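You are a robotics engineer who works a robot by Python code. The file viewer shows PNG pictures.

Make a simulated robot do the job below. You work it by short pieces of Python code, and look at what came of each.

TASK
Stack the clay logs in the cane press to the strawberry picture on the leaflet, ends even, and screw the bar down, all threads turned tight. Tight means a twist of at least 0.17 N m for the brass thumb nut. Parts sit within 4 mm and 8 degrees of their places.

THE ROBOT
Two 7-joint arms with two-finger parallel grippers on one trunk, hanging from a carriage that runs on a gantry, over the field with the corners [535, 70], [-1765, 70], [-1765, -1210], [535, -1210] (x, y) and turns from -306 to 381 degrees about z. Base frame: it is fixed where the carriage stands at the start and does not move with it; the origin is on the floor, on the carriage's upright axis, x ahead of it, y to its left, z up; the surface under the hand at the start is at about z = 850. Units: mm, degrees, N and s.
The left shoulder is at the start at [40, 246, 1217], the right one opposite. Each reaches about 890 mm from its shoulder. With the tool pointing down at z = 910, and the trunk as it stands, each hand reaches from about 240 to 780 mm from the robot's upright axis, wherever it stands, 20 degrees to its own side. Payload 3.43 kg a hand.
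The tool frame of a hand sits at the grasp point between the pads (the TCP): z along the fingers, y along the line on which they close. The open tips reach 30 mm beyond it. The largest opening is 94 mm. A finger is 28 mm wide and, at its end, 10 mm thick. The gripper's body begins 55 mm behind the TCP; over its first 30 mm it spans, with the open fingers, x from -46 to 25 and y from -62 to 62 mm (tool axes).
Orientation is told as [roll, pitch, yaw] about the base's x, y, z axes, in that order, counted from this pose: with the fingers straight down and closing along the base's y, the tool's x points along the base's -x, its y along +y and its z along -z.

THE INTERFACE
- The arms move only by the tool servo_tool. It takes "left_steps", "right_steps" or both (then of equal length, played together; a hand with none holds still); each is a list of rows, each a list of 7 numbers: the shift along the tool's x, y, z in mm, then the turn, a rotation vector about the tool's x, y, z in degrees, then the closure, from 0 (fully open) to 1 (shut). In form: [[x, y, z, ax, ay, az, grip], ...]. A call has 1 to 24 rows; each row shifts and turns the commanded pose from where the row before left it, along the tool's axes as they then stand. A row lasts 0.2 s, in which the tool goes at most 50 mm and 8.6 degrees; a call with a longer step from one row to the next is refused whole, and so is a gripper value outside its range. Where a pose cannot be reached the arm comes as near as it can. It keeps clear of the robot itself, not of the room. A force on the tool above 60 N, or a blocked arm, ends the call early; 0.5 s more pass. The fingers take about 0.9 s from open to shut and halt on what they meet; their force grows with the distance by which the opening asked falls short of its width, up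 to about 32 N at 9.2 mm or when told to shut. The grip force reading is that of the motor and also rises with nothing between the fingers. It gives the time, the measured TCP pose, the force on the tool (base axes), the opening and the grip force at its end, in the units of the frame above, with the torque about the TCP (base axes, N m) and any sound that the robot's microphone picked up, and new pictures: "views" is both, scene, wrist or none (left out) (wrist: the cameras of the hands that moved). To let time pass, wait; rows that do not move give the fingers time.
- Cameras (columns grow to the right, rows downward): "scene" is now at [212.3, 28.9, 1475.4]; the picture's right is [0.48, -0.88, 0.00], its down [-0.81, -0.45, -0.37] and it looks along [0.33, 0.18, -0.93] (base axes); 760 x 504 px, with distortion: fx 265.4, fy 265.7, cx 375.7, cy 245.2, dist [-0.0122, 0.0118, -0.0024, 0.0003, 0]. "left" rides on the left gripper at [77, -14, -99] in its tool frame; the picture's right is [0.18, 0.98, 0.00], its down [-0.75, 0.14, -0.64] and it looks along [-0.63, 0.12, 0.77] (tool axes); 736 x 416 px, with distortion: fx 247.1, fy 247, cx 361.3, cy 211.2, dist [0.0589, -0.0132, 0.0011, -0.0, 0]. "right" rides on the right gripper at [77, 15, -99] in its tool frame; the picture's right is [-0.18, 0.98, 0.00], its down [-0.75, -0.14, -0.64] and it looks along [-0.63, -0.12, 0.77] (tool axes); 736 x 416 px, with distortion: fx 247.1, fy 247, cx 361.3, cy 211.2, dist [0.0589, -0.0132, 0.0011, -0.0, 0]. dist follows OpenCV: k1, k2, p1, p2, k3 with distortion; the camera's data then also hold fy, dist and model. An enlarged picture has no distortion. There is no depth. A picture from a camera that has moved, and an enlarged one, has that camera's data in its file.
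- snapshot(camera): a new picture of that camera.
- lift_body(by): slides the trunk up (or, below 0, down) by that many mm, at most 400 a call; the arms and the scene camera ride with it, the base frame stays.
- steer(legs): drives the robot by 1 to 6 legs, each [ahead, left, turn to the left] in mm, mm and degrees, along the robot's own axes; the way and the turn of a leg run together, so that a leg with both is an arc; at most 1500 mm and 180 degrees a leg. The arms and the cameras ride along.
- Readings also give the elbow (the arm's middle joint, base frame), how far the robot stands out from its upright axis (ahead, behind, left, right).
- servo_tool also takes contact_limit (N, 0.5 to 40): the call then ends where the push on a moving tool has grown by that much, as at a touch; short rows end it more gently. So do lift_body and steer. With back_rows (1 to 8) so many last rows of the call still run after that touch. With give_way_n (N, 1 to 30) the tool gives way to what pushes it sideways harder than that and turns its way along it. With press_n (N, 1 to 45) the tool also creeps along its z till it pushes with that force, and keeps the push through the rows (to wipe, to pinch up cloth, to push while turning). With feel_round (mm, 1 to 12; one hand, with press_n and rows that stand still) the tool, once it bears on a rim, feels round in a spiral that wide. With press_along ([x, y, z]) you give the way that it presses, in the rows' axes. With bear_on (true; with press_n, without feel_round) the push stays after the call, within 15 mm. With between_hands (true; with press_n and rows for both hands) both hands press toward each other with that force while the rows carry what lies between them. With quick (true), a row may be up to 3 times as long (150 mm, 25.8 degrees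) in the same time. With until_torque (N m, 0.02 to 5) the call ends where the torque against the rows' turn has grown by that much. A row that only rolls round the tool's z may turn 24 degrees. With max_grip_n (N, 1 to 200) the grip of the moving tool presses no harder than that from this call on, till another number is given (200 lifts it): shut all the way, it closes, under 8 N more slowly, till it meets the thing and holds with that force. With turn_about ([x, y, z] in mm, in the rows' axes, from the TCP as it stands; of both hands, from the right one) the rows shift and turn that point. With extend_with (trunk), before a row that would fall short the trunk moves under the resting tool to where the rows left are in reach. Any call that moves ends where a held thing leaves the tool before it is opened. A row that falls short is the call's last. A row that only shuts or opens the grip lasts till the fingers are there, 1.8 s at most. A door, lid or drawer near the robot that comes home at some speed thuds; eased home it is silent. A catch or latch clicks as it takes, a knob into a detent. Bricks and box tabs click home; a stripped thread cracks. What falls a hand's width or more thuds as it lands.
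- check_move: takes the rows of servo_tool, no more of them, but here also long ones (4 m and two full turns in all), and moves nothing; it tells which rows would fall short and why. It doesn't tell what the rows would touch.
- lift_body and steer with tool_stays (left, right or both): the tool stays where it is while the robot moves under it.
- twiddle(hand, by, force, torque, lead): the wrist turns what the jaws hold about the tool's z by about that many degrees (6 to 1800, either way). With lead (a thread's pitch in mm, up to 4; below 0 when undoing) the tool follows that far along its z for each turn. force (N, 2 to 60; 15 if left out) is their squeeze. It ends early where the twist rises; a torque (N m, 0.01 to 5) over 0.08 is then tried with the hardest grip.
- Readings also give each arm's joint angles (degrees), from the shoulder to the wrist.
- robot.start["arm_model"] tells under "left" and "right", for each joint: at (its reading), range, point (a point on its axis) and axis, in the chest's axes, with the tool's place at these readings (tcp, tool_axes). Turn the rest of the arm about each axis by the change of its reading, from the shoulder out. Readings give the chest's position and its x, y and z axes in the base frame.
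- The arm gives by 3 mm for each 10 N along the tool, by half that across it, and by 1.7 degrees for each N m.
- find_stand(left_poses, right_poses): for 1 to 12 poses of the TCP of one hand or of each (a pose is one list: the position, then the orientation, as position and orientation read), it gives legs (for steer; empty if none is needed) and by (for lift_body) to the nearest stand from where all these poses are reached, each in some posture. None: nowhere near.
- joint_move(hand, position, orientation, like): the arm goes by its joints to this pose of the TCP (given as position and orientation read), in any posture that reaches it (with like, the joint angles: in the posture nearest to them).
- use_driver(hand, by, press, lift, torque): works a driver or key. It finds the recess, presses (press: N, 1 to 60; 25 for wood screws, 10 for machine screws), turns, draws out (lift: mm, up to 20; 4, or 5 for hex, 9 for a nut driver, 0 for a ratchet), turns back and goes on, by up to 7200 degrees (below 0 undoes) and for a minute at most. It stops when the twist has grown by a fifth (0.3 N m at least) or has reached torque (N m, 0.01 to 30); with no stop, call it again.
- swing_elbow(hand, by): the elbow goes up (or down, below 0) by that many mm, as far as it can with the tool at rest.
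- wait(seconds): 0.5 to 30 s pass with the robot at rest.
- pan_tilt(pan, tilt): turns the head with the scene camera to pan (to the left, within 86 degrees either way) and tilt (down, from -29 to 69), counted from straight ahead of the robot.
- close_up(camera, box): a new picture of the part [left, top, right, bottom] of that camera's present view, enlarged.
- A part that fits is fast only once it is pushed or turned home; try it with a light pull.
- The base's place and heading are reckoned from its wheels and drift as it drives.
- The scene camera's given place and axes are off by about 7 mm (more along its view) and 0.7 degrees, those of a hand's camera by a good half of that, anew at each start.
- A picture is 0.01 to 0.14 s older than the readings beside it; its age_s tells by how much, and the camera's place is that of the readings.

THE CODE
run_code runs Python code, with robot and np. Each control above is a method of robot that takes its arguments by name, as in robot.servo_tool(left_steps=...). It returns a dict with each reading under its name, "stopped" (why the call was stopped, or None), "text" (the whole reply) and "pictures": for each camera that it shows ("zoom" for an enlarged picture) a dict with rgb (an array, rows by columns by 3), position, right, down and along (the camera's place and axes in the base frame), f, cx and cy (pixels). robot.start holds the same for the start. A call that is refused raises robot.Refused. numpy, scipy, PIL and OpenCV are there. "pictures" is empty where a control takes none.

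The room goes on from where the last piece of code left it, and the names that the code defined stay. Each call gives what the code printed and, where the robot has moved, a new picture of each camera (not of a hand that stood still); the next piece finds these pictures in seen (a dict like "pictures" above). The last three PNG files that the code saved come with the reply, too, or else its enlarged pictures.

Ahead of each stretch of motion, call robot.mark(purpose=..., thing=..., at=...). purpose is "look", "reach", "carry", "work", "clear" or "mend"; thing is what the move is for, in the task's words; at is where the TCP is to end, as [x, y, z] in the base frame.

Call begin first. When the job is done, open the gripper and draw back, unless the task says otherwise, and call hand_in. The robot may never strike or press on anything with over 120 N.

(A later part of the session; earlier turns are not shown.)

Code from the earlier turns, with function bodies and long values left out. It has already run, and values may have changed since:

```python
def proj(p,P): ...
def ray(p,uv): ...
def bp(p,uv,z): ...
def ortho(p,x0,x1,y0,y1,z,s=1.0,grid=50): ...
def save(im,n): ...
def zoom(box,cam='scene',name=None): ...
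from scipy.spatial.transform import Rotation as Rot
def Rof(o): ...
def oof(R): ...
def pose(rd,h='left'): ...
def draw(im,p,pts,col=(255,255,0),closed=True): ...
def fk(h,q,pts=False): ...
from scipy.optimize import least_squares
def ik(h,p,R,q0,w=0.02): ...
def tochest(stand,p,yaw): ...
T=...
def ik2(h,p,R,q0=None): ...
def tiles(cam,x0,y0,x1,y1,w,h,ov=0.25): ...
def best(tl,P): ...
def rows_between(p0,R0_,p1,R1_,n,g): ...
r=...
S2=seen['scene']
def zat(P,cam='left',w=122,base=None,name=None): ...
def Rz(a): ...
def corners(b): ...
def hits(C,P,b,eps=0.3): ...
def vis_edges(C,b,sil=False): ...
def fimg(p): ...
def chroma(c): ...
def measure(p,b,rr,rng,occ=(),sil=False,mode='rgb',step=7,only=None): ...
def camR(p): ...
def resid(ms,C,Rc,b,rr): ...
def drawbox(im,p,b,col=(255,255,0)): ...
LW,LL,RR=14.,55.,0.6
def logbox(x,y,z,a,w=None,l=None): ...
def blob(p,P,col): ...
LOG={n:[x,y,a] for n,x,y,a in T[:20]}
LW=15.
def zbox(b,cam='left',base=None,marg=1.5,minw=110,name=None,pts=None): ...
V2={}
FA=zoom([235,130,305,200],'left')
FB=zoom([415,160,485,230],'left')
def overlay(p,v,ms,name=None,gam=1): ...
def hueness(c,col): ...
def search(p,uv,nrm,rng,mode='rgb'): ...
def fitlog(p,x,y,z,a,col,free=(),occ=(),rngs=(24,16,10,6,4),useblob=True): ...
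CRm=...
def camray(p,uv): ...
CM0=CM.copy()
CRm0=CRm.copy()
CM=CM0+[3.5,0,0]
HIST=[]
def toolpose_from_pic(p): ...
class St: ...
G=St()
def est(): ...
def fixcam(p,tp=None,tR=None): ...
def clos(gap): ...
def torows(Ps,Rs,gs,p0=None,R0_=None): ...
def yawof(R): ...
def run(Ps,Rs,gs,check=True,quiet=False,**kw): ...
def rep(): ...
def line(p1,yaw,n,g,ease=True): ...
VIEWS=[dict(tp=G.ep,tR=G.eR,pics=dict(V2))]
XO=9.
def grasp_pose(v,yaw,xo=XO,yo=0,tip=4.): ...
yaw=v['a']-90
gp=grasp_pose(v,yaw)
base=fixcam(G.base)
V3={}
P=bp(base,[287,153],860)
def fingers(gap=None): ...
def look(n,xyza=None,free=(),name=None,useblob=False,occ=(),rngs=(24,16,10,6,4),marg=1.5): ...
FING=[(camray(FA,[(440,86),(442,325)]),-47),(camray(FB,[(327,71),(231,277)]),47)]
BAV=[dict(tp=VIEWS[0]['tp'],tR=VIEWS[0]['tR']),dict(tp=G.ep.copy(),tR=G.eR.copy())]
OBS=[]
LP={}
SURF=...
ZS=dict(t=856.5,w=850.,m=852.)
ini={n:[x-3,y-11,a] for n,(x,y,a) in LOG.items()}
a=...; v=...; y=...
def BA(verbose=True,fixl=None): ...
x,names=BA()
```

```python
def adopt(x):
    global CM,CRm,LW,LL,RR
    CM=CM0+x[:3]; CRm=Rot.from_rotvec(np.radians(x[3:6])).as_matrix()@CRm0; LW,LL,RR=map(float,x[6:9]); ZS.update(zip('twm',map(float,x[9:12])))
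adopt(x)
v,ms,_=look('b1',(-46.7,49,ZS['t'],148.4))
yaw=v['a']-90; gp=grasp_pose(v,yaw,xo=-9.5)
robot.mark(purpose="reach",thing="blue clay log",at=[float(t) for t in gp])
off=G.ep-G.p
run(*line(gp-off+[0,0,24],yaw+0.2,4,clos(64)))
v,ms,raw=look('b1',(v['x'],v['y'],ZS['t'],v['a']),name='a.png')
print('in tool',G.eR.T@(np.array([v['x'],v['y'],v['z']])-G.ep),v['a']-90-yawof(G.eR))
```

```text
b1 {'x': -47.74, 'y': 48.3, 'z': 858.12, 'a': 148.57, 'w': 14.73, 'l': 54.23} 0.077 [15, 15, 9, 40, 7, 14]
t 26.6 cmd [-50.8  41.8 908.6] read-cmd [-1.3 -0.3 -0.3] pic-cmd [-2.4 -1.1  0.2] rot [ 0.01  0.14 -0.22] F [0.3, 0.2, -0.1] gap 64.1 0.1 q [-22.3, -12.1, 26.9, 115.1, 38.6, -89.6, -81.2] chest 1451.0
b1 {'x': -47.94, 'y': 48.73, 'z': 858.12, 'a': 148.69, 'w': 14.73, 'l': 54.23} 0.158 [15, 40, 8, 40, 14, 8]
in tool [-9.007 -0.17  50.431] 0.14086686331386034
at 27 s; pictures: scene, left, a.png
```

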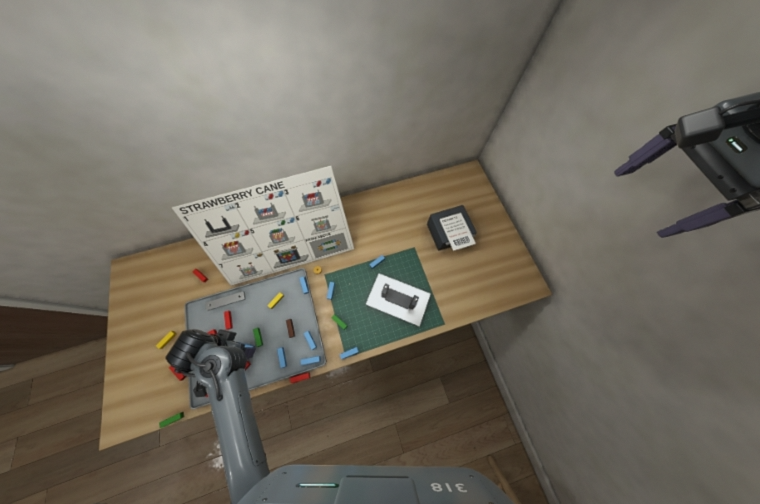

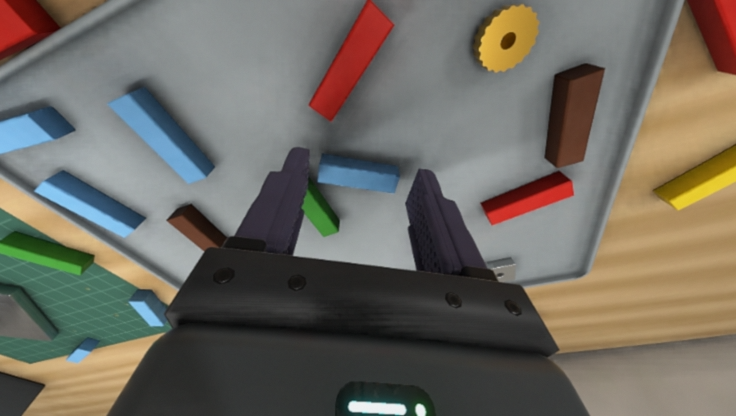

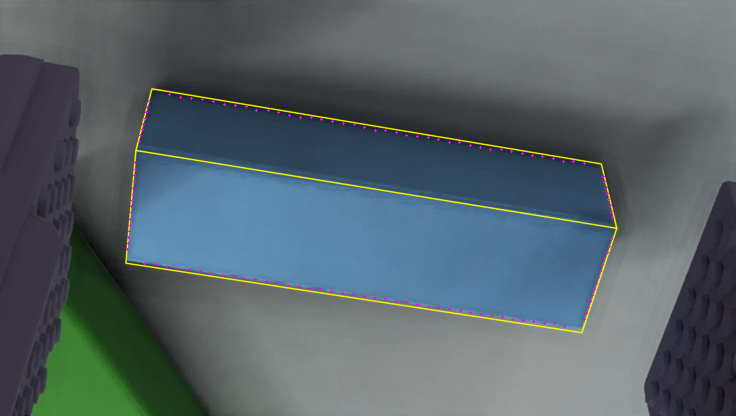

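```python
BAV.append(dict(tp=G.ep.copy(),tR=G.eR.copy())); OBS.append((2,'b1',ms))
for n in ['b2','r3','b3']:
    v_,ms_,_=look(n,(*LP[n][:2],ZS['t'],LP[n][2]),free=('z',)); OBS.append((2,n,ms_))
gp=grasp_pose(v,yawof(G.eR),xo=-9.5)
Ps,Rs,gs=line(G.p+(gp-G.ep),G.R,3,clos(64))
run(Ps+[Ps[-1]],Rs+[Rs[-1]],gs+[1.0],max_grip_n=10)
print(G.r['text'])
v2,ms,raw=look('b1',(v['x'],v['y'],ZS['t'],v['a']),free=('z','w'),name='a.png')
print('in tool',G.eR.T@(np.array([v2['x'],v2['y'],v2['z']])-G.ep),v2['a']-90-yawof(G.eR))
```

```text
b2 {'x': 54.54, 'y': -14.71, 'z': 856.35, 'a': 90.89, 'w': 14.73, 'l': 54.23} 0.235 [8, 40, 7, 40, 7, 5]
r3 {'x': -154.96, 'y': 114.08, 'z': 857.08, 'a': 11.27, 'w': 14.73, 'l': 54.23} 0.096 [11, 40, 9, 40, 8, 9]
b3 {'x': 141.98, 'y': 6.74, 'z': 857.99, 'a': 104.13, 'w': 14.73, 'l': 54.23} 0.049 [7, 33, 12, 40, 4]
Traceback (most recent call last):
  File "code30", line 7, in <module>
    run(Ps+[Ps[-1]],Rs+[Rs[-1]],gs+[1.0],max_grip_n=10)
    ~~~^^^^^^^^^^^^^^^^^^^^^^^^^^^^^^^^^^^^^^^^^^^^^^^^
  File "code26", line 29, in run
    if 'short' in t: raise RuntimeError(t)
                     ^^^^^^^^^^^^^^^^^^^^^
RuntimeError: left hand would fall short: row 3 (row 3: the arm would meet the robot's body; short by 7.0 mm and 0.0 degrees; another posture of the arm reaches the last pose; with extend_with the robot looks for a place from which the rows are in reach)
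at 27 s; pictures: scene, 172_zoom.png, 173_zoom.png, 174_zoom.png
```

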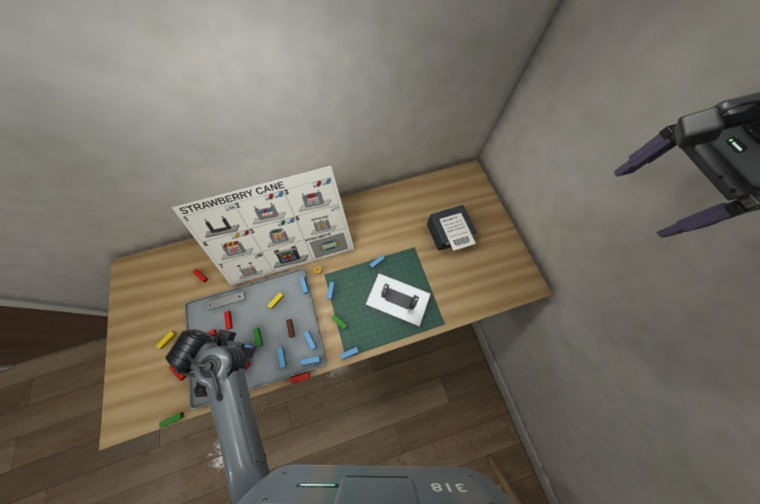

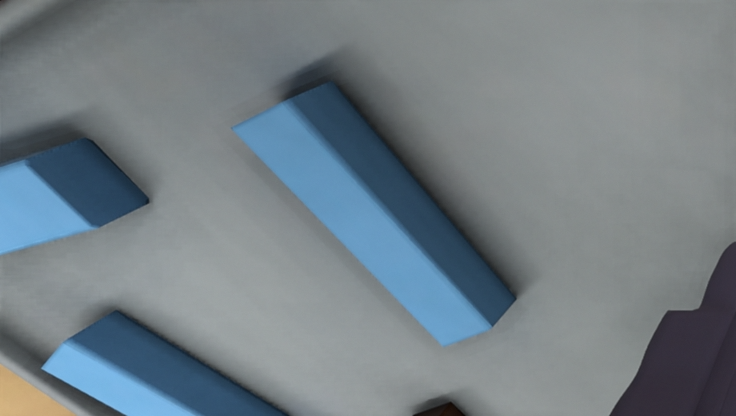

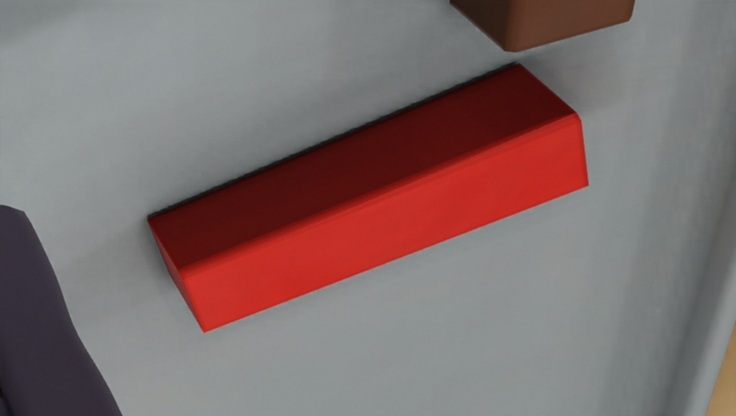

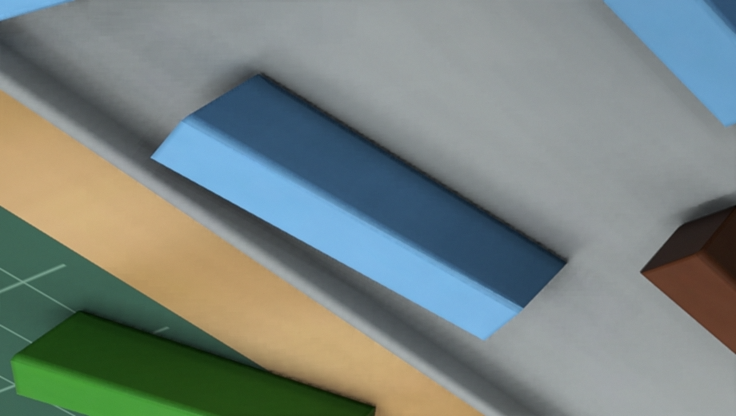

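```python
np.set_printoptions(precision=1)
ST=(260.3,-289.1,71.9,1450.8)
def ik5(p,R,j5,q0):
    def f(t):
        q=np.r_[t[:4],j5,t[4:]]; a,Rt=fk('left',q); return np.r_[a-p,Rot.from_matrix(Rt@R.T).as_rotvec()*200]
    s=least_squares(f,np.r_[q0[:4],q0[5:]]); return np.r_[s.x[:4],j5,s.x[4:]],np.linalg.norm(s.fun)
def manifold(P,yaw,j5s=(50,35,20,0,-20,-35,-50)):
    pc,Rc=tochest(ST,P,yaw); q,e=ik2('left',pc,Rc,np.array([0,0,0,100,30,-100,0.])); print(P,yaw)
    for j5 in j5s:
        q_,e=ik5(pc,Rc,j5,q)
        if e<0.5: q=q_; print('   ',q,'elbow',fk('left',q,True)[2][3])
manifold([-50,42,884],58); manifold([450,50,905],138); manifold([480,20,1010],138); manifold([96,-85,880],88); manifold([-265,-80,880],95); manifold([425,180,880],110)
np.set_printoptions(precision=3)
```

```text
[-50, 42, 884] 58
    [-17.7 -14.3  28.4 109.4  50.  -85.4 -95.2] elbow [ -34.9  177.  -324.7]
    [-19.5 -15.3  30.4 110.7  35.  -85.4 -82.4] elbow [ -45.1  172.2 -321.1]
    [-20.5 -16.1  33.  111.6  20.  -85.5 -70.2] elbow [ -51.4  168.4 -318.5]
    [-20.8 -16.8  37.3 112.    0.  -85.5 -54.3] elbow [ -54.1  166.2 -317.1]
    [-20.1 -16.7  41.8 111.6 -20.  -85.5 -38.4] elbow [ -51.6  168.7 -318.5]
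    [-18.9 -16.   45.1 110.7 -35.  -85.4 -26.2] elbow [ -46.8  174.2 -321.1]
    [-17.5 -14.5  47.8 109.4 -50.  -85.3 -13.4] elbow [ -40.5  183.5 -324.7]
[450, 50, 905] 138
    [ 10.5 -14.8 -47.4  70.4  50.  -87.4  65.2] elbow [ 119.5  137.8 -312.6]
    [ 10.  -11.9 -47.1  73.6  35.  -88.8  79.3] elbow [ 117.4  154.  -318.3]
    [  9.6 -10.1 -45.5  75.6  20.  -89.5  92.5] elbow [ 116.4  164.7 -321.5]
    [  9.7  -9.  -42.5  76.5   0.  -89.7 109.4] elbow [ 118.4  172.5 -322.9]
    [ 10.8  -8.8 -39.3  75.6 -20.  -89.5 126.2] elbow [ 126.1  175.  -321.4]
    [ 12.7  -9.  -37.4  73.6 -35.  -88.8 139.4] elbow [ 136.9  174.6 -318.3]
    [ 15.6  -9.2 -36.5  70.3 -50.  -87.3 153.5] elbow [ 153.2  173.5 -312.6]
[480, 20, 1010] 138
    [  20.5   -9.7  -63.5   84.3   50.  -108.5   80.7] elbow [ 168.3  161.6 -303.6]
    [  17.    -9.8  -58.5   86.7   35.  -106.7   90.8] elbow [ 152.1  162.6 -310.2]
    [  14.2  -10.4  -53.6   88.2   20.  -105.8  100.9] elbow [ 138.4  160.5 -314.3]
    [  11.1  -12.1  -46.9   88.9    0.  -105.3  114.2] elbow [ 124.   152.7 -316.2]
    [   9.1  -15.   -40.1   88.2  -20.  -105.8  127.5] elbow [ 114.7  139.2 -314.3]
    [   8.3  -17.8  -34.9   86.7  -35.  -106.7  137.6] elbow [ 111.1  125.8 -310.2]
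    [   8.   -21.2  -29.4   84.3  -50.  -108.5  147.7] elbow [ 110.4  109.6 -303.7]
[96, -85, 880] 88
    [-46.8  -6.6  -8.2 120.9  35.  -71.5 -16.6] elbow [-183.8  202.8 -252.7]
    [-47.6   2.4  -9.9 121.5  20.  -73.1   5.3] elbow [-189.7  255.  -251. ]
    [-47.2  10.7  -9.8 121.8   0.  -73.7  30.6] elbow [-184.2  304.1 -249.4]
    [-44.7  18.7 -10.2 121.5 -20.  -73.1  55.8] elbow [-165.2  349.7 -251. ]
    [-40.3  26.8 -13.6 120.9 -35.  -71.5  77.7] elbow [-134.7  392.5 -252.7]
[-265, -80, 880] 95
    [   0.5   -8.5   81.9   96.9   50.   -87.8 -108.9] elbow [  47.2  226.9 -339.7]
    [  0.  -10.4  84.   98.7  35.  -88.  -96. ] elbow [  43.5  215.5 -338.9]
    [ -0.  -11.7  86.7  99.9  20.  -88.1 -83.7] elbow [  41.6  208.  -338.2]
    [  0.2 -12.3  90.8 100.4   0.  -88.1 -67.7] elbow [  40.5  204.4 -337.7]
    [  0.3 -11.7  94.9  99.9 -20.  -88.1 -51.8] elbow [  39.3  208.  -338.2]
    [  0.2 -10.4  97.7  98.7 -35.  -88.  -39.4] elbow [  37.2  215.5 -338.9]
    [ -0.3  -8.5  99.7  96.9 -50.  -87.8 -26.5] elbow [  33.1  226.8 -339.7]
[425, 180, 880] 110
    [ 25.2 -25.2 -14.6  44.8  50.  -69.8  14.6] elbow [ 196.7   95.1 -261.6]
    [ 22.6 -19.3 -23.1  50.8  35.  -77.   32.7] elbow [ 188.   122.9 -280.6]
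    [ 21.8 -15.5 -26.   54.2  20.  -79.9  48.2] elbow [ 185.8  142.8 -289.6]
    [ 22.3 -12.  -27.   55.8   0.  -81.   67.4] elbow [ 190.4  161.7 -293.3]
    [ 24.8  -9.6 -27.6  54.2 -20.  -79.9  86.7] elbow [ 204.3  175.5 -289.5]
    [ 28.4  -8.  -29.7  50.7 -35.  -77.  102.2] elbow [ 222.4  183.9 -280.5]
    [ 34.6  -6.3 -36.5  44.7 -50.  -69.7 120.3] elbow [ 250.7  190.9 -261.4]
at 27 s; pictures: none, as the robot has not moved
```

```python
np.set_printoptions(precision=1)
def chk(pts):
    Ps=[];Rs=[];pp=G.p;yy=yawof(G.R)
    for x,y,z,yaw in pts:
        Ps.append(np.array([x,y,z],float));Rs.append(Rof([0,0,yaw]))
    return robot.check_move(left_steps=torows(Ps,Rs,[G.g]*len(Ps)))['text']
def elbow(P,yaw,j5=30,st=None):
    pc,Rc=tochest(st or ST,P,yaw); q,e=ik2('left',pc,Rc,np.array([0,0,0,100,30,-100,0.])); q,e=ik5(pc,Rc,j5,q); return q,fk('left',q,True)[2][3],e
for n,x,y,a in T+[('pA',420,75,48),('pB',485,15,48)]:
    if n[0]!='p': x-=3;y-=11
    yaw=a-90
    while yaw<20: yaw+=180
    while yaw>200: yaw-=180
    z=900 if n[0]=='p' else 882
    t=chk([(-50,42,950,58),(x,y,960,yaw),(x,y,z,yaw)]); q,el,e=elbow([x,y,z],yaw)
    print(n,yaw,el,q[[0,1,2,6]],t[:125])
```

```text
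b1 57 [  -9.6  190.4 -332. ] [-12.5 -12.9  40.6 -87.1] every row is in reach
b2 180 [-131.6  183.8 -287.2] [-36.2 -11.2   5.9  67.1] left hand would fall short: row 3 (row 3: the arm would meet the robot's body; short by 17.0 mm and 0.0 degrees; another post
b3 193 [ -95.5  269.5 -311.3] [-28.6   5.4 -16.5 108.3] every row is in reach
b4 83 [-141.9  283.1 -285.2] [-37.5   8.  -19.3   1.7] every row is in reach
b5 180 [  66.1  238.8 -339.2] [-0.8 -0.7 -6.6 84.7] every row is in reach
b6 93 [ -41.9  325.1 -320.7] [-17.9  17.4 -48.4  41.9] every row is in reach
b7 155 [  50.8  237.7 -340. ] [ -3.1   0.5 -21.6  74.7] every row is in reach
b8 110 [ 181.3  132.7 -288. ] [ 21.1 -17.3 -25.8  38.8] left hand would fall short: row 2 (row 2: the arm would meet the robot's body; short by 22.0 mm and 2.0 degrees; another post
r1 32 [ 211.1  351.6 -274.6] [  27.6   14.8   38.8 -109.9] every row is in reach
r2 180 [  37.3  239.8 -340.2] [-4.8 -4.  33.8 44.1] every row is in reach
r3 101 [  42.7  243.6 -340.3] [ -3.2  -4.3  46.3 -47.3] every row is in reach
r4 32 [  45.8  249.9 -340.2] [  -1.2   -4.2   65.8 -135.7] every row is in reach
r5 120 [ -46.9  119.5 -303.7] [-20.2 -25.4  42.1 -29.5] left hand would fall short: row 3 (row 3: the arm would meet the robot's body; short by 29.0 mm and 0.0 degrees; another post
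r6 100 [   5.5  129.3 -317.8] [ -8.6 -24.8  64.1 -68.4] left hand would fall short: row 3 (row 3: the arm would meet the robot's body; short by 28.0 mm and 0.0 degrees; another post
r7 88 [-190.4  218.1 -248.9] [-48.   -4.   -8.4  -9.9] every row is in reach
y1 125 [  99.   325.3 -325.7] [  7.5   8.9  59.3 -36.5] every row is in reach
y2 123 [  24.6  240.2 -339.9] [-7.8 -1.7  7.2 13.7] left hand would fall short: row 2 (row 2: the arm would meet the robot's body; short by 87.0 mm and 33.0 degrees; another pos
g1 95 [  41.8  214.9 -338.9] [ -0.1 -10.5  85.  -91.9] every row is in reach
g2 185 [ -52.2  193.8 -323.4] [-20.9 -10.8  20.6  60.1] every row is in reach
g3 33 [ -17.4  276.8 -334. ] [-14.2   8.1 -33.4 -34.7] every row is in reach
bar 180 [  88.9  269.9 -335.9] [ 3.8  1.2 32.2 45.9] left hand would fall short: row 2 (row 2: the arm would meet the robot's body; short by 111.0 mm and 78.0 degrees; another po
n1 138 [  -0.5  161.9 -327.2] [-10.1 -18.7  56.  -21.9] left hand would fall short: row 2, 3 (row 2: the arm would meet the robot's body; short by 19.0 mm and 15.0 degrees; another 
n2 138 [ 118.3  222.8 -330.4] [  8.1  -3.  -10.1  46.6] left hand would fall short: row 2 (row 2: the arm would meet the robot's body; short by 215.0 mm and 53.0 degrees; another po
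press 138 [ 116.   150.4 -317.6] [  9.8 -12.5 -47.6  84.9] left hand would fall short: row 2, 3 (row 2: the arm would meet the robot's body; short by 11.0 mm and 2.0 degrees; another p
pA 138 [ 114.   172.9 -324. ] [  8.9  -8.9 -42.5  79.3] left hand would fall short: row 3 (row 3: the arm would meet the robot's body; short by 28.0 mm and 0.0 degrees; another post
pB 138 [ 115.9  134.1 -312.2] [ 10.1 -15.2 -50.8  88.5] left hand would fall short: row 2, 3 (row 2: the arm would meet the robot's body; short by 30.0 mm and 5.0 degrees; the last
at 27 s; pictures: scene
```

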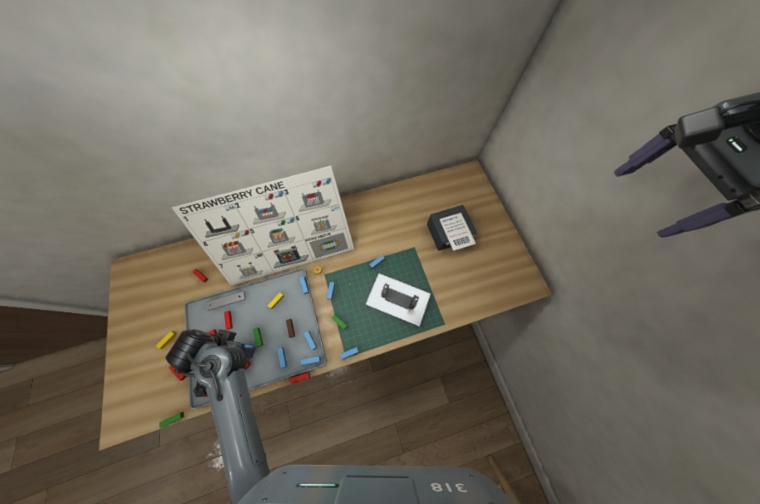

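```python
def chk2(pts,maxrot=25):
    Ps=[];Rs=[];pp=G.p;yy=yawof(G.R)
    for x,y,z,yaw in pts:
        n=int(np.ceil(abs(yaw-yy)/60))or 1; P=np.array([x,y,z],float)
        for i in range(1,n+1): Ps.append(pp+(P-pp)*i/n);Rs.append(Rof([0,0,yy+(yaw-yy)*i/n]))
        pp,yy=P,yaw
    return robot.check_move(left_steps=torows(Ps,Rs,[G.g]*len(Ps)))['text'][:150]
for yaw in(-42,0,48,90,138):
    for P in([420,75,900],[485,15,900],[425,180,882],[520,-30,900]):
        print(yaw,P,chk2([(-50,100,950,58),(150,150,1000,(58+yaw)/2),(*P[:2],1000,yaw),(*P,yaw)]))
for yaw in(-90,-45,0,100,150,200,250,300):
    print(yaw,chk2([(-50,150,930,58),(0,180,930,58),(0,180,930,yaw)]))
```

```text
-42 [420, 75, 900] every row is in reach
-42 [485, 15, 900] left hand would fall short: row 3, 4 (row 3: the arm would meet the robot's body; short by 23.0 mm and 3.0 degrees; another posture of the arm reaches
-42 [425, 180, 882] left hand would fall short: row 4 (row 4: the arm would meet the robot's body; short by 98.0 mm and 0.0 degrees; another posture of the arm reaches th
-42 [520, -30, 900] left hand would fall short: row 3, 4 (row 3: the arm would meet the robot's body; short by 56.0 mm and 7.0 degrees; another posture of the arm reaches
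0 [420, 75, 900] every row is in reach
0 [485, 15, 900] left hand would fall short: row 3, 4 (row 3: the arm would meet the robot's body; short by 14.0 mm and 1.0 degrees; another posture of the arm reaches
0 [425, 180, 882] left hand would fall short: row 4 (row 4: the arm would meet the robot's body; short by 103.0 mm and 0.0 degrees; another posture of the arm reaches t
0 [520, -30, 900] left hand would fall short: row 3, 4 (row 3: the arm would meet the robot's body; short by 275.0 mm and 19.0 degrees; another posture of the arm reach
48 [420, 75, 900] left hand would fall short: row 2, 3, 4 (row 2: the arm would meet the robot's body; short by 62.0 mm and 1.0 degrees; another posture of the arm reac
48 [485, 15, 900] left hand would fall short: row 2, 3, 4 (row 2: the arm would meet the robot's body; short by 62.0 mm and 1.0 degrees; another posture of the arm reac
48 [425, 180, 882] left hand would fall short: row 2, 3, 4 (row 2: the arm would meet the robot's body; short by 62.0 mm and 1.0 degrees; another posture of the arm reac
48 [520, -30, 900] left hand would fall short: row 2, 3, 4 (row 2: the arm would meet the robot's body; short by 62.0 mm and 1.0 degrees; another posture of the arm reac
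90 [420, 75, 900] left hand would fall short: row 2, 3, 4 (row 2: the arm would meet the robot's body; short by 105.0 mm and 8.0 degrees; another posture of the arm rea
90 [485, 15, 900] left hand would fall short: row 2, 3, 4 (row 2: the arm would meet the robot's body; short by 105.0 mm and 8.0 degrees; another posture of the arm rea
90 [425, 180, 882] left hand would fall short: row 2, 3, 4 (row 2: the arm would meet the robot's body; short by 105.0 mm and 8.0 degrees; another posture of the arm rea
90 [520, -30, 900] left hand would fall short: row 2, 3, 4 (row 2: the arm would meet the robot's body; short by 105.0 mm and 8.0 degrees; another posture of the arm rea
138 [420, 75, 900] left hand would fall short: row 2, 3, 4 (row 2: the arm would meet the robot's body; short by 132.0 mm and 24.0 degrees; another posture of the arm re
138 [485, 15, 900] left hand would fall short: row 2, 3, 4 (row 2: the arm would meet the robot's body; short by 132.0 mm and 24.0 degrees; the last pose is in reach wit
138 [425, 180, 882] left hand would fall short: row 2, 3, 4 (row 2: the arm would meet the robot's body; short by 132.0 mm and 24.0 degrees; another posture of the arm re
138 [520, -30, 900] left hand would fall short: row 2, 3, 4 (row 2: the arm would meet the robot's body; short by 132.0 mm and 24.0 degrees; the last pose is in reach wit
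-90 every row is in reach
-45 every row is in reach
0 every row is in reach
100 every row is in reach
150 every row is in reach
200 every row is in reach
250 every row is in reach
300 every row is in reach
at 27 s; pictures: scene
```

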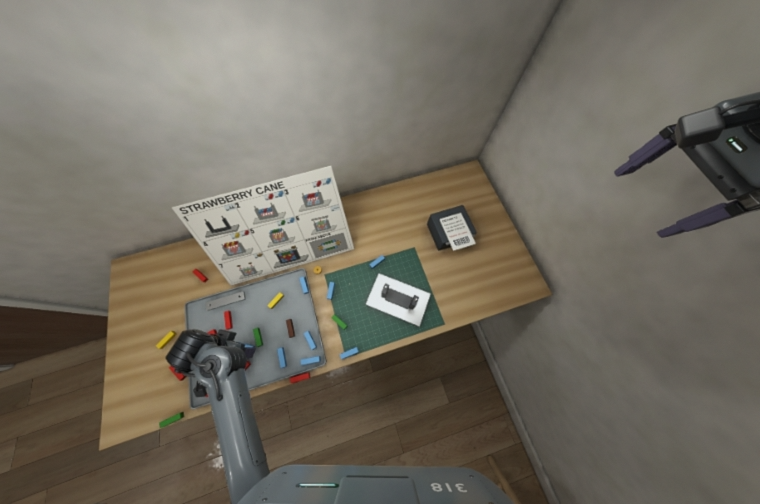

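```python
def planar(st,P):
    h=np.radians(st[2]); S=np.array([st[0]+40*np.cos(h)-246*np.sin(h),st[1]+40*np.sin(h)+246*np.cos(h)])
    P=np.asarray(P,float); dv=P[:,:2]-S; d=np.linalg.norm(dv,axis=1); beta=np.arctan2(dv[:,1],dv[:,0])-h; dz=st[3]-(P[:,2]+190)
    a,b=np.hypot(339,31),np.hypot(361,31); D=np.hypot(d,dz); Dc=np.minimum(D,a+b-1e-3)
    al=np.arccos(np.clip((a*a+Dc*Dc-b*b)/(2*a*Dc),-1,1)); ga=np.arccos(np.clip((a*a+b*b-Dc*Dc)/(2*a*b),-1,1))
    th=np.arctan2(d,dz)-al-np.arctan2(31,339); j4=np.pi-ga+np.arctan2(31,339)+np.arctan2(31,361)
    return np.degrees(np.arcsin(np.sin(th)*np.sin(beta))),np.degrees(j4),-np.degrees(th+j4),D,np.degrees(th)
print(planar(ST,[[450,50,905],[-50,42,884]]))
PK={n:(x-3,y-11) for n,x,y,a in T if n!='press'}; PK['b1']=(-48,48); PK['b8']=(420,180)
prs=[[420,75,900],[480,20,900],[410,80,1000],[485,17,1000],[447,50,1015]]
res=[]
for hd in range(40,95,5):
  for sx in range(100,420,10):
    for sy in range(-520,-200,10):
      for cz in(1400,1430,1460):
        st=(sx,sy,hd,cz); j2,j4,j6,D,th=planar(st,prs)
        if j2.min()<-6.5 or j6.min()<-108 or D.max()>680: continue
        j2,j4,j6,D,th=planar(st,[[*v,882] for v in PK.values()])
        lim=np.where(th<-5,-11,-7); bad=[n for n,a,b,c,l in zip(PK,j2,j4,D,lim) if a<l or b>135 or c>685]
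        res.append((len(bad),np.hypot(sx-260,sy+289)+5*abs(hd-72)+abs(cz-1450),st,bad))
res.sort(key=lambda t:t[:2])
for t in res[:12]: print(t)
print([t for t in res if t[0]==res[0][0]+1][:6])
```

```text
(array([ -9. , -16.8]), array([ 76.5, 111.9]), array([-89.7, -85.5]), array([588.3, 443.6]), array([ 13.2, -26.4]))
(2, np.float64(220.33702672078948), (380, -280, 90, 1460), ['b8', 'r1'])
(2, np.float64(221.49485585818027), (380, -270, 90, 1460), ['b8', 'r1'])
(2, np.float64(368.6650372383856), (200, -520, 50, 1430), ['b8', 'r1'])
(3, np.float64(170.8011936292283), (350, -410, 70, 1460), ['r1', 'r7', 'y1'])
(3, np.float64(175.4041831797859), (360, -280, 85, 1460), ['b8', 'r1', 'r5'])
(3, np.float64(175.60212481900777), (380, -380, 75, 1460), ['r1', 'r7', 'y1'])
(3, np.float64(176.97452022541748), (360, -410, 70, 1460), ['r1', 'r7', 'y1'])
(3, np.float64(183.52675622050356), (370, -410, 70, 1460), ['r1', 'r7', 'y1'])
(3, np.float64(183.68522300453813), (390, -380, 75, 1460), ['r1', 'r7', 'y1'])
(3, np.float64(184.80594649465777), (360, -420, 70, 1460), ['r1', 'r7', 'y1'])
(3, np.float64(189.62381358722072), (390, -390, 75, 1460), ['r1', 'r7', 'y1'])
(3, np.float64(191.05846953600397), (370, -420, 70, 1460), ['r1', 'r7', 'y1'])
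[(3, np.float64(170.8011936292283), (350, -410, 70, 1460), ['r1', 'r7', 'y1']), (3, np.float64(175.4041831797859), (360, -280, 85, 1460), ['b8', 'r1', 'r5']), (3, np.float64(175.60212481900777), (380, -380, 75, 1460), ['r1', 'r7', 'y1']), (3, np.float64(176.97452022541748), (360, -410, 70, 1460), ['r1', 'r7', 'y1']), (3, np.float64(183.52675622050356), (370, -410, 70, 1460), ['r1', 'r7', 'y1']), (3, np.float64(183.68522300453813), (390, -380, 75, 1460), ['r1', 'r7', 'y1'])]
at 27 s; pictures: none, as the robot has not moved
```

```python
def margins(st,P):
    j2,j4,j6,D,th=planar(st,P); lim=np.interp(th,[-15,5],[-13.5,-10])
    return np.minimum.reduce([j2-lim,(695-D)/5,(141-j4)/1.5,(j6+113)/1.2])
names_=list(PK); PP=[[*PK[n],882] for n in names_]; PH=[[*PK[n],930] for n in names_]
cand=[]
for hd in range(25,100,5):
  for sx in range(60,460,15):
    for sy in range(-560,-130,15):
      for cz in(1420,1460):
        st=(sx,sy,hd,cz); mp=margins(st,prs).min()
        if mp<3: continue
        cand.append((st,mp,np.minimum(margins(st,PP),margins(st,PH))))
def top(req,k=5):
    idx=[names_.index(n) for n in req]
    L=sorted(cand,key=lambda c:-min(c[1],c[2][idx].min()))[:k]
    for st,mp,m in L: print(st,round(mp,1),round(m[idx].min(),1),'bad',[(n,round(float(t))) for n,t in zip(names_,m) if t<3])
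print('A'); top(['b1','b2','b3','b4','b6','r5','r6','r7','g2','g3','n1'])
print('B'); top(['r1','y1','y2','g1','g2','g3','b8','bar','n1','n2'])
print('B2'); top(['r1','y1','y2','g1','b8','bar','n2','r2','r4','g3','g2'])
print('B3'); top(['r1','y1','y2','g1','b8','r2','r4'])
```

```text
A
(390, -560, 65, 1460) 6.0 6.5 bad [('b5', -4), ('b8', -11), ('r1', -42), ('r2', -9), ('r3', -10), ('r4', -9), ('y1', -26), ('y2', -2), ('g1', 2), ('bar', -19), ('n2', -10)]
(405, -545, 65, 1460) 6.8 5.8 bad [('b5', -2), ('b8', -8), ('r1', -41), ('r2', -8), ('r3', -9), ('r4', -9), ('y1', -25), ('y2', -1), ('g1', 1), ('bar', -17), ('n2', -8)]
(390, -545, 65, 1460) 6.0 5.7 bad [('b5', -2), ('b8', -9), ('r1', -40), ('r2', -7), ('r3', -8), ('r4', -7), ('y1', -24), ('y2', 0), ('bar', -16), ('n2', -8)]
(435, -515, 70, 1460) 6.1 5.6 bad [('b5', 0), ('b8', -5), ('r1', -41), ('r2', -7), ('r3', -10), ('r4', -10), ('y1', -26), ('y2', 1), ('g1', 0), ('bar', -17), ('n2', -6)]
(390, -560, 65, 1420) 5.5 7.0 bad [('b5', 0), ('b8', -8), ('r1', -39), ('r2', -5), ('r3', -6), ('r4', -5), ('y1', -22), ('y2', 2), ('bar', -15), ('n2', -6)]
B
(390, -170, 95, 1460) 3.8 2.2 bad [('b1', 1), ('b2', -4), ('r1', 2), ('r5', -5), ('r6', 0), ('r7', -13), ('g2', 3)]
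(375, -170, 95, 1460) 3.9 2.2 bad [('b1', 1), ('b2', -1), ('r5', -6), ('r6', -2), ('r7', -5), ('n1', 2)]
(375, -200, 90, 1460) 3.9 2.2 bad [('b1', 0), ('b2', -4), ('r1', 2), ('r5', -7), ('r6', -1), ('r7', -8), ('g2', 2), ('n1', 2)]
(360, -230, 85, 1460) 4.1 1.7 bad [('b1', 0), ('b2', -4), ('b8', 3), ('r1', 2), ('r5', -7), ('r6', -2), ('r7', -5), ('g2', 2), ('n1', 2)]
(375, -185, 95, 1460) 3.9 1.4 bad [('b1', 3), ('b2', 1), ('b8', 2), ('r1', 1), ('r5', -4), ('r6', 0), ('r7', -1)]
B2
(375, -170, 95, 1460) 3.9 3.1 bad [('b1', 1), ('b2', -1), ('r5', -6), ('r6', -2), ('r7', -5), ('n1', 2)]
(390, -170, 95, 1460) 3.8 2.2 bad [('b1', 1), ('b2', -4), ('r1', 2), ('r5', -5), ('r6', 0), ('r7', -13), ('g2', 3)]
(375, -200, 90, 1460) 3.9 2.2 bad [('b1', 0), ('b2', -4), ('r1', 2), ('r5', -7), ('r6', -1), ('r7', -8), ('g2', 2), ('n1', 2)]
(360, -155, 95, 1460) 3.9 2.2 bad [('b1', -1), ('b2', -1), ('r5', -9), ('r6', -5), ('r7', 0), ('g2', 2), ('n1', -1)]
(360, -200, 90, 1460) 4.0 2.0 bad [('b1', 0), ('b2', -1), ('b8', 2), ('r5', -7), ('r6', -3), ('r7', 0), ('g2', 3), ('n1', 1)]
B3
(255, -335, 55, 1460) 4.8 5.6 bad [('b1', -10), ('b2', -15), ('r5', -18), ('r6', -10), ('r7', -5), ('g2', -8), ('n1', -6)]
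(240, -350, 50, 1460) 4.8 4.9 bad [('b1', -10), ('b2', -17), ('b3', 3), ('r5', -18), ('r6', -10), ('r7', -9), ('g2', -9), ('n1', -6)]
(105, -425, 25, 1460) 6.5 4.7 bad [('b1', -11), ('b2', -19), ('b3', -3), ('b4', -5), ('r5', -19), ('r6', -11), ('r7', -12), ('g2', -9), ('n1', -7)]
(135, -410, 30, 1460) 5.9 4.7 bad [('b1', -12), ('b2', -19), ('b3', -3), ('b4', -3), ('r5', -20), ('r6', -11), ('r7', -11), ('g2', -10), ('n1', -7)]
(210, -365, 45, 1460) 5.1 4.6 bad [('b1', -12), ('b2', -17), ('b3', 2), ('r5', -20), ('r6', -11), ('r7', -6), ('g2', -10), ('n1', -8)]
at 27 s; pictures: none, as the robot has not moved
```

```python
for ex in ('r2','r3','r4'):
    print(ex); top(['b1','b2','b3','b4','b6','b7','r5','r6','r7',ex],3)
print('last'); top(['b5','g1','g2','g3','b8','bar','n1','n2'],4)
print('last2'); top(['b5','g2','g3','bar','n1','n2'],4)
```

```text
r2
(315, -545, 60, 1420) 4.5 4.5 bad [('b8', -7), ('r1', -29), ('y1', -11), ('bar', -6), ('n2', -2)]
(270, -560, 55, 1420) 5.1 4.4 bad [('b8', -9), ('r1', -27), ('y1', -7), ('bar', -4), ('n2', -3)]
(210, -560, 50, 1420) 5.0 4.4 bad [('b8', -11), ('r1', -22), ('y1', -1), ('bar', 1), ('n2', -2)]
r3
(270, -140, 25, 1460) 5.9 6.2 bad [('b5', -40), ('y2', -17), ('n2', -25)]
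(285, -140, 30, 1460) 5.8 5.5 bad [('b5', -38), ('r2', 2), ('y2', -22), ('g2', 2), ('bar', 2), ('n2', -20)]
(255, -140, 25, 1460) 5.4 6.5 bad [('b5', -40), ('r2', 3), ('y2', -20), ('bar', 2), ('n2', -21)]
r4
(270, -140, 25, 1460) 5.9 6.2 bad [('b5', -40), ('y2', -17), ('n2', -25)]
(285, -140, 30, 1460) 5.8 5.5 bad [('b5', -38), ('r2', 2), ('y2', -22), ('g2', 2), ('bar', 2), ('n2', -20)]
(255, -140, 25, 1460) 5.4 6.5 bad [('b5', -40), ('r2', 3), ('y2', -20), ('bar', 2), ('n2', -21)]
last
(315, -455, 55, 1460) 5.7 5.8 bad [('b2', -2), ('b4', -2), ('r1', -16), ('r7', -11), ('y1', -2)]
(300, -440, 55, 1460) 5.7 6.5 bad [('b2', -4), ('b4', -2), ('r1', -13), ('r5', 1), ('r7', -11), ('y1', 1)]
(330, -440, 60, 1460) 5.7 5.7 bad [('b2', 0), ('b4', 0), ('r1', -17), ('r7', -8), ('y1', -3)]
(300, -470, 50, 1460) 5.7 5.9 bad [('b2', -3), ('b3', 3), ('b4', -4), ('r1', -17), ('r7', -13), ('y1', -3)]
last2
(195, -515, 35, 1460) 7.6 7.6 bad [('b2', -4), ('b4', -4), ('b8', 0), ('r1', -14), ('r5', 0), ('r7', -12), ('y1', 2)]
(150, -530, 25, 1460) 7.8 7.2 bad [('b2', -5), ('b3', 1), ('b4', -6), ('b8', 0), ('r1', -14), ('r5', 0), ('r7', -15), ('y1', 2)]
(180, -515, 35, 1460) 8.3 7.1 bad [('b2', -3), ('b4', -2), ('b8', -1), ('r1', -13), ('r5', -1), ('r6', 2), ('r7', -11)]
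(165, -530, 30, 1460) 8.3 7.1 bad [('b2', -3), ('b4', -4), ('b8', -2), ('r1', -15), ('r5', 0), ('r7', -12), ('y1', 2)]
at 27 s; pictures: none, as the robot has not moved
```

```python
cand=[]
for hd in range(50,85,3):
  for sx in range(220,460,10):
    for sy in range(-580,-380,10):
        st=(sx,sy,hd,1451); mp=margins(st,prs).min()
        if mp<3: continue
        cand.append((st,mp,np.minimum(margins(st,PP),margins(st,PH))))
for ex in ('r2','r3','r4'):
    print(ex); top(['b1','b2','b3','b4','b6','b7','r5','r6','r7',ex],4)
```

```text
r2
(270, -550, 56, 1451) 4.4 4.2 bad [('b5', 3), ('b8', -12), ('r1', -28), ('y1', -9), ('bar', -5), ('n2', -5)]
(250, -560, 53, 1451) 4.2 4.1 bad [('b5', 2), ('b8', -13), ('r1', -28), ('y1', -8), ('bar', -5), ('n2', -5)]
(240, -550, 53, 1451) 4.5 3.8 bad [('b8', -12), ('r1', -25), ('y1', -6), ('bar', -3), ('n2', -4)]
(260, -550, 56, 1451) 3.7 4.7 bad [('b5', 2), ('b8', -12), ('r1', -28), ('y1', -8), ('bar', -5), ('n2', -5)]
r3
(270, -550, 56, 1451) 4.4 4.2 bad [('b5', 3), ('b8', -12), ('r1', -28), ('y1', -9), ('bar', -5), ('n2', -5)]
(250, -560, 53, 1451) 4.2 4.1 bad [('b5', 2), ('b8', -13), ('r1', -28), ('y1', -8), ('bar', -5), ('n2', -5)]
(240, -550, 53, 1451) 4.5 3.8 bad [('b8', -12), ('r1', -25), ('y1', -6), ('bar', -3), ('n2', -4)]
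(260, -550, 56, 1451) 3.7 4.7 bad [('b5', 2), ('b8', -12), ('r1', -28), ('y1', -8), ('bar', -5), ('n2', -5)]
r4
(280, -560, 56, 1451) 4.9 4.7 bad [('b5', 1), ('b8', -12), ('r1', -30), ('r2', 2), ('r3', 3), ('y1', -12), ('bar', -8), ('n2', -6)]
(290, -560, 56, 1451) 5.7 4.2 bad [('b5', 1), ('b8', -11), ('r1', -31), ('r2', 2), ('r3', 2), ('y1', -13), ('bar', -8), ('n2', -6)]
(270, -550, 56, 1451) 4.4 4.2 bad [('b5', 3), ('b8', -12), ('r1', -28), ('y1', -9), ('bar', -5), ('n2', -5)]
(300, -550, 59, 1451) 4.3 4.1 bad [('b5', 1), ('b8', -11), ('r1', -31), ('r2', 2), ('r3', 2), ('y1', -13), ('bar', -8), ('n2', -6)]
at 27 s; pictures: none, as the robot has not moved
```

```python
print(bp(S2,[[478,160],[551,296],[111,259],[98,449]],848))
print(bp(S2,[[500,370],[540,490]],0))
t,R_,P,A=fk('right',G.r['right_joint angles'],True)
pts=np.vstack([P,t,t+R_@[0,62,-60],t+R_@[0,-62,-60],t+R_@[100,15,-99]])
for st in [(275,-550,56),(255,-335,55),(300,-440,55)]:
    print(st,((Rz(st[2])@pts.T).T+[st[0],st[1],1451])[:,0].round())
```

```text
[[ 943.9  475.6  848. ]
 [ 925.5  -95.3  848. ]
 [-442.   483.2  848. ]
 [-443.7  -75.8  848. ]]
[[ 992.2 -397.7    0. ]
 [ 919.4 -951.4    0. ]]
(275, -550, 56) [441. 501. 579. 768. 790. 837. 837. 836. 857. 816. 747.]
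(255, -335, 55) [420. 480. 557. 745. 773. 819. 819. 819. 840. 797. 730.]
(300, -440, 55) [465. 525. 602. 790. 818. 864. 864. 864. 885. 842. 775.]
at 27 s; pictures: none, as the robot has not moved
```

```python
def drive(st,**kw):
    x,y,hd=G.r['robot x, y, heading']
    d=Rz(-hd)[:2,:2]@np.array([st[0]-x,st[1]-y]); th=np.radians(st[2]-hd)
    if abs(th)<1e-3: v=d
    else: v=np.linalg.solve(np.array([[np.sin(th),-(1-np.cos(th))],[1-np.cos(th),np.sin(th)]])/th,d)
    G.r=robot.steer(legs=[[float(v[0]),float(v[1]),float(np.degrees(th))]],**kw)
    est(); G.p,G.R=G.ep.copy(),G.eR.copy(); print(G.r['text'])
robot.mark(purpose="reach",thing="blue clay log",at=[float(t) for t in gp])
drive((275,-550,56),tool_stays='left')
v,ms,raw=look('b1',(v['x'],v['y'],ZS['t'],v['a']),free=('z',),name='a.png',useblob=True,marg=2)
print('in tool',G.eR.T@(np.array([v['x'],v['y'],v['z']])-G.ep),v['a']-90-yawof(G.eR))
```

```text
clock: 32.4
left_position: [-53.8, 40.7, 909.6]
left_orientation: [0.1, -0.1, 58.8]
left_ft_force: [-0.5, -0.3, 0.8]
left_moment: [0.0, -0.03, 0.02]
left_finger_gap: 64.1
left_finger_force: 0.1
left_joint angles: [7.1, 8.4, 46.8, 79.9, 33.0, -90.9, -77.8]
left_elbow: [70.0, -288.0, 1125.8]
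right_position: [837.8, -412.6, 1391.8]
right_orientation: [-0.2, 0.3, -18.9]
right_ft_force: [0.3, 0.5, 0.4]
right_moment: [-0.01, 0.05, -0.02]
right_finger_gap: 94.1
right_finger_force: 0.1
right_joint angles: [158.3, 49.6, -147.5, 107.6, -81.7, 36.7, -155.4]
right_elbow: [767.9, -700.6, 1657.1]
trunk travel left (down, up): [-764.0, 17.0]
robot x, y, heading: [276.3, -548.4, 56.1]
stands out: [491.0, 94.0, 654.0, 578.0]
chest position: [277.7, -551.7, 1450.8]
chest axes: [[0.5559, 0.8312, 0.0001], [-0.8312, 0.5559, 0.0002], [0.0001, -0.0002, 1.0]]
head pan, tilt: [0.0, 67.9]
b1 {'x': -47.24, 'y': 48.77, 'z': 858.3, 'a': 148.79, 'w': 14.73, 'l': 54.23} 0.146 [11, 40, 6, 40, 11, 6]
in tool [-10.9  -1.4  51.1] -0.03262178790474479
at 32 s; pictures: scene, right, a.png
```

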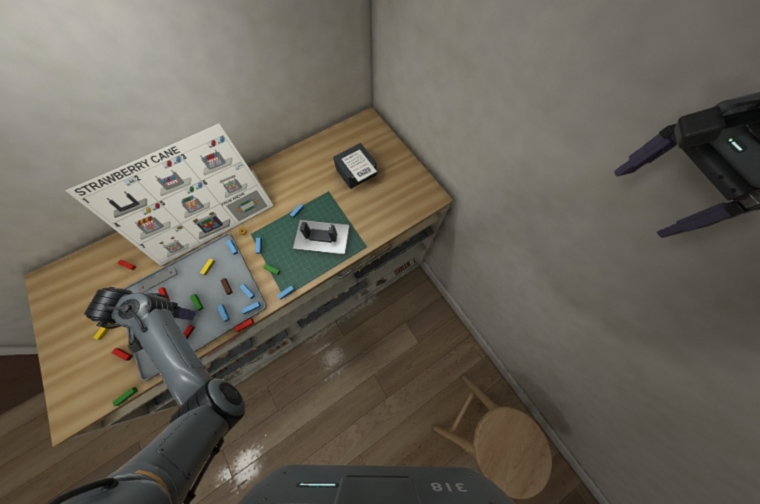

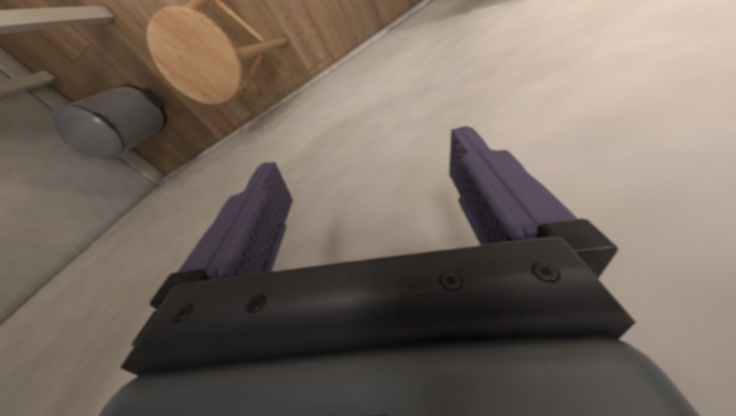

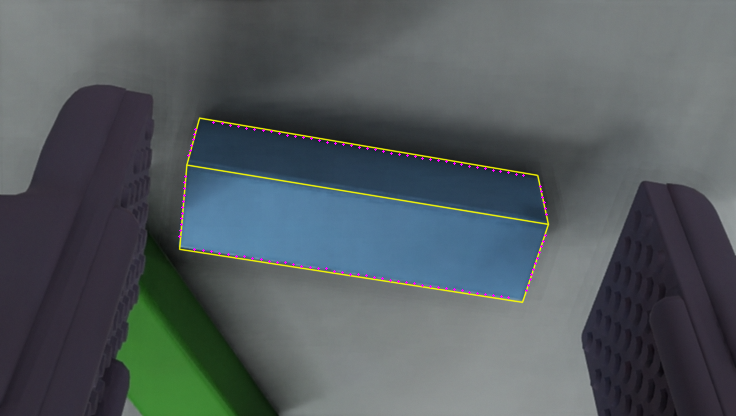

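```python
np.set_printoptions(precision=2)
ST=(277.7,-551.7,56.2,1450.8)
v['z']=ZS['t']
gp=grasp_pose(v,yawof(G.eR),xo=-9.5)
Ps,Rs,gs=line(G.p+(gp-G.ep),G.R,3,clos(64))
run(Ps+[Ps[-1]],Rs+[Rs[-1]],gs+[1.0],max_grip_n=10)
print(G.r['text'])
v2,ms,raw=look('b1',(v['x'],v['y'],ZS['t'],v['a']),free=('z','w'),name='a.png')
print('in tool',G.eR.T@(np.array([v2['x'],v2['y'],v2['z']])-G.ep),v2['a']-90-yawof(G.eR))
ZP2=zbox(None,'scene',pts=[[380,120,860],[530,-30,860],[450,50,960]],marg=1.2,minw=80,name='b.png')
```

```text
t 34.6 cmd [-52.2  40.6 884.8] read-cmd [ 0.2 -0.4 -0.1] pic-cmd [ 0.4 -0.2  0.1] rot [-0.1  -0.06 -0.03] F [0.3, -0.8, 3.9] gap 53.5 9.4 q [9.0, 7.6, 48.9, 75.3, 31.4, -86.4, -78.1] chest 1450.8
clock: 34.6
left_position: [-52.0, 40.2, 884.7]
left_orientation: [0.0, 0.0, 58.8]
left_ft_force: [0.3, -0.8, 3.9]
left_moment: [0.04, 0.04, -0.02]
left_finger_gap: 53.5
left_finger_force: 9.4
left_joint angles: [9.0, 7.6, 48.9, 75.3, 31.4, -86.4, -78.1]
left_elbow: [77.8, -284.4, 1126.0]
right_position: [837.8, -412.7, 1391.8]
right_orientation: [-0.2, 0.3, -18.9]
right_ft_force: [-0.5, -0.4, 1.0]
right_moment: [0.01, 0.04, 0.02]
right_finger_gap: 94.1
right_finger_force: 0.1
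right_joint angles: [158.3, 49.5, -147.5, 107.6, -81.7, 36.7, -155.4]
right_elbow: [767.9, -700.6, 1657.1]
left joints allow a turn about the tool's z of: [240.0, -360.0]
trunk travel left (down, up): [-764.0, 17.0]
robot x, y, heading: [276.3, -548.5, 56.1]
stands out: [491.0, 94.0, 653.0, 578.0]
chest position: [277.7, -551.8, 1450.8]
chest axes: [[0.556, 0.8312, 0.0], [-0.8312, 0.556, 0.0001], [0.0001, -0.0001, 1.0]]
head pan, tilt: [0.0, 67.9]
b1 {'x': -47.3, 'y': 48.66, 'z': 858.0, 'a': 148.82, 'w': 14.46, 'l': 54.23} 0.036 [40, 36]
in tool [-9.54  0.41 26.76] 0.03243252306206301
at 35 s; pictures: scene, left, a.png, b.png
```

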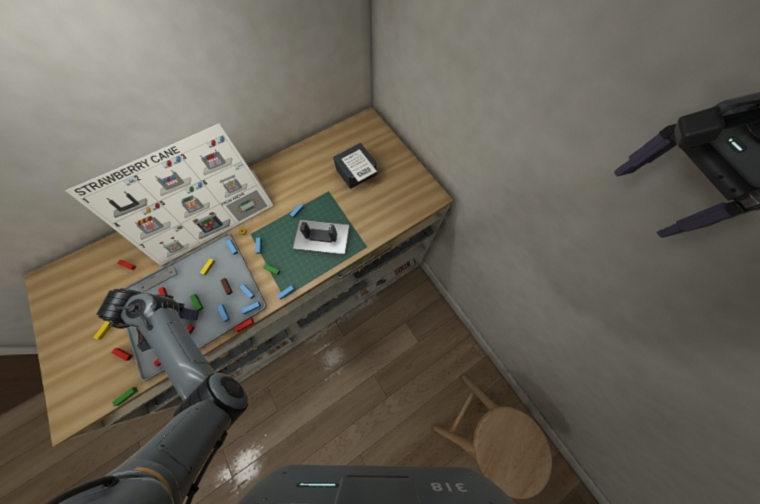

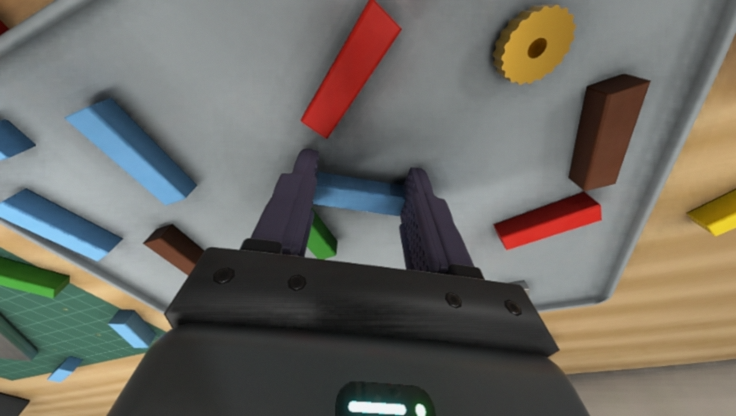

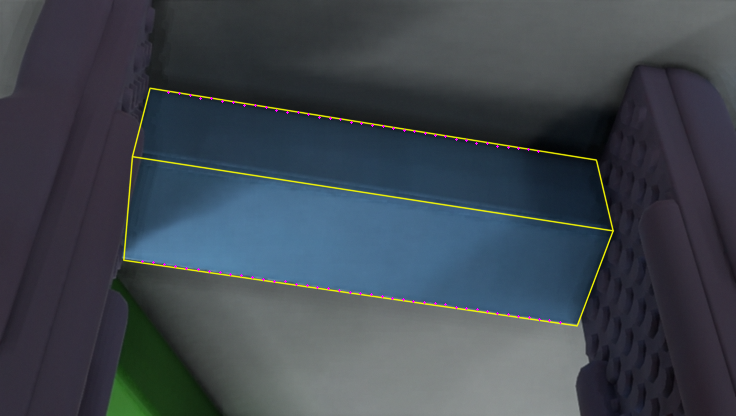

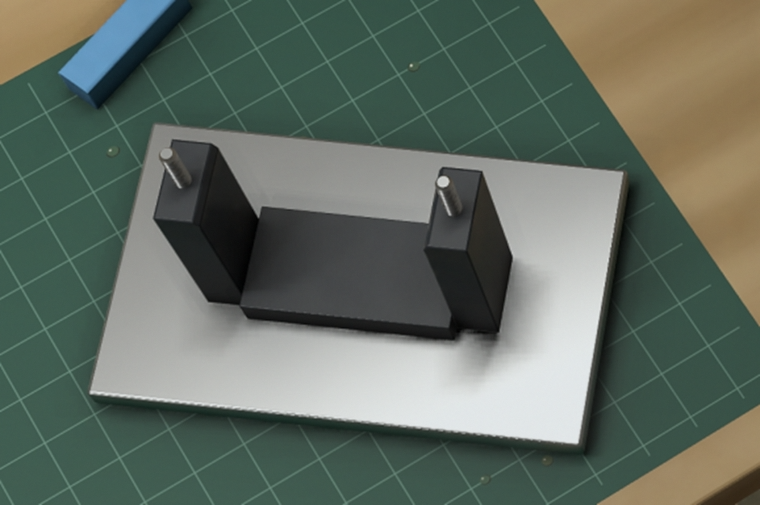

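```python
def height(p,uvb,uvt,zb):
    B=bp(p,uvb,zb); d=ray(p,uvt)[0]; t=((B-p['position'])[:2]@d[:2])/(d[:2]@d[:2]); return p['position']+d*t
zp=858
print('plate',bp(ZP2,[(153,124),(628,171),(583,445),(90,394)],zp))
A_=height(ZP2,(208,300),(154,219),zp); B_=height(ZP2,(499,333),(466,250),zp); print(A_,B_)
print('bed',height(ZP2,(247,319),(241,306),zp))
zt=(A_[2]+B_[2])/2
print('stud',height(ZP2,(184,182),(166,154),zt),height(ZP2,(454,210),(443,182),zt))
print('plate th',height(ZP2,(588,456),(583,445),848))
```

```text
plate [[417.79 153.06 858.  ]
 [557.36  35.89 858.  ]
 [486.17 -48.81 858.  ]
 [347.46  67.61 858.  ]]
[399.55  76.81 929.02] [482.27   6.   931.73]
bed [409.55  62.08 869.4 ]
stud [414.15  82.86 952.21] [486.31  22.04 952.26]
plate th [485.96 -49.57 860.04]
at 35 s; pictures: none, as the robot has not moved
```

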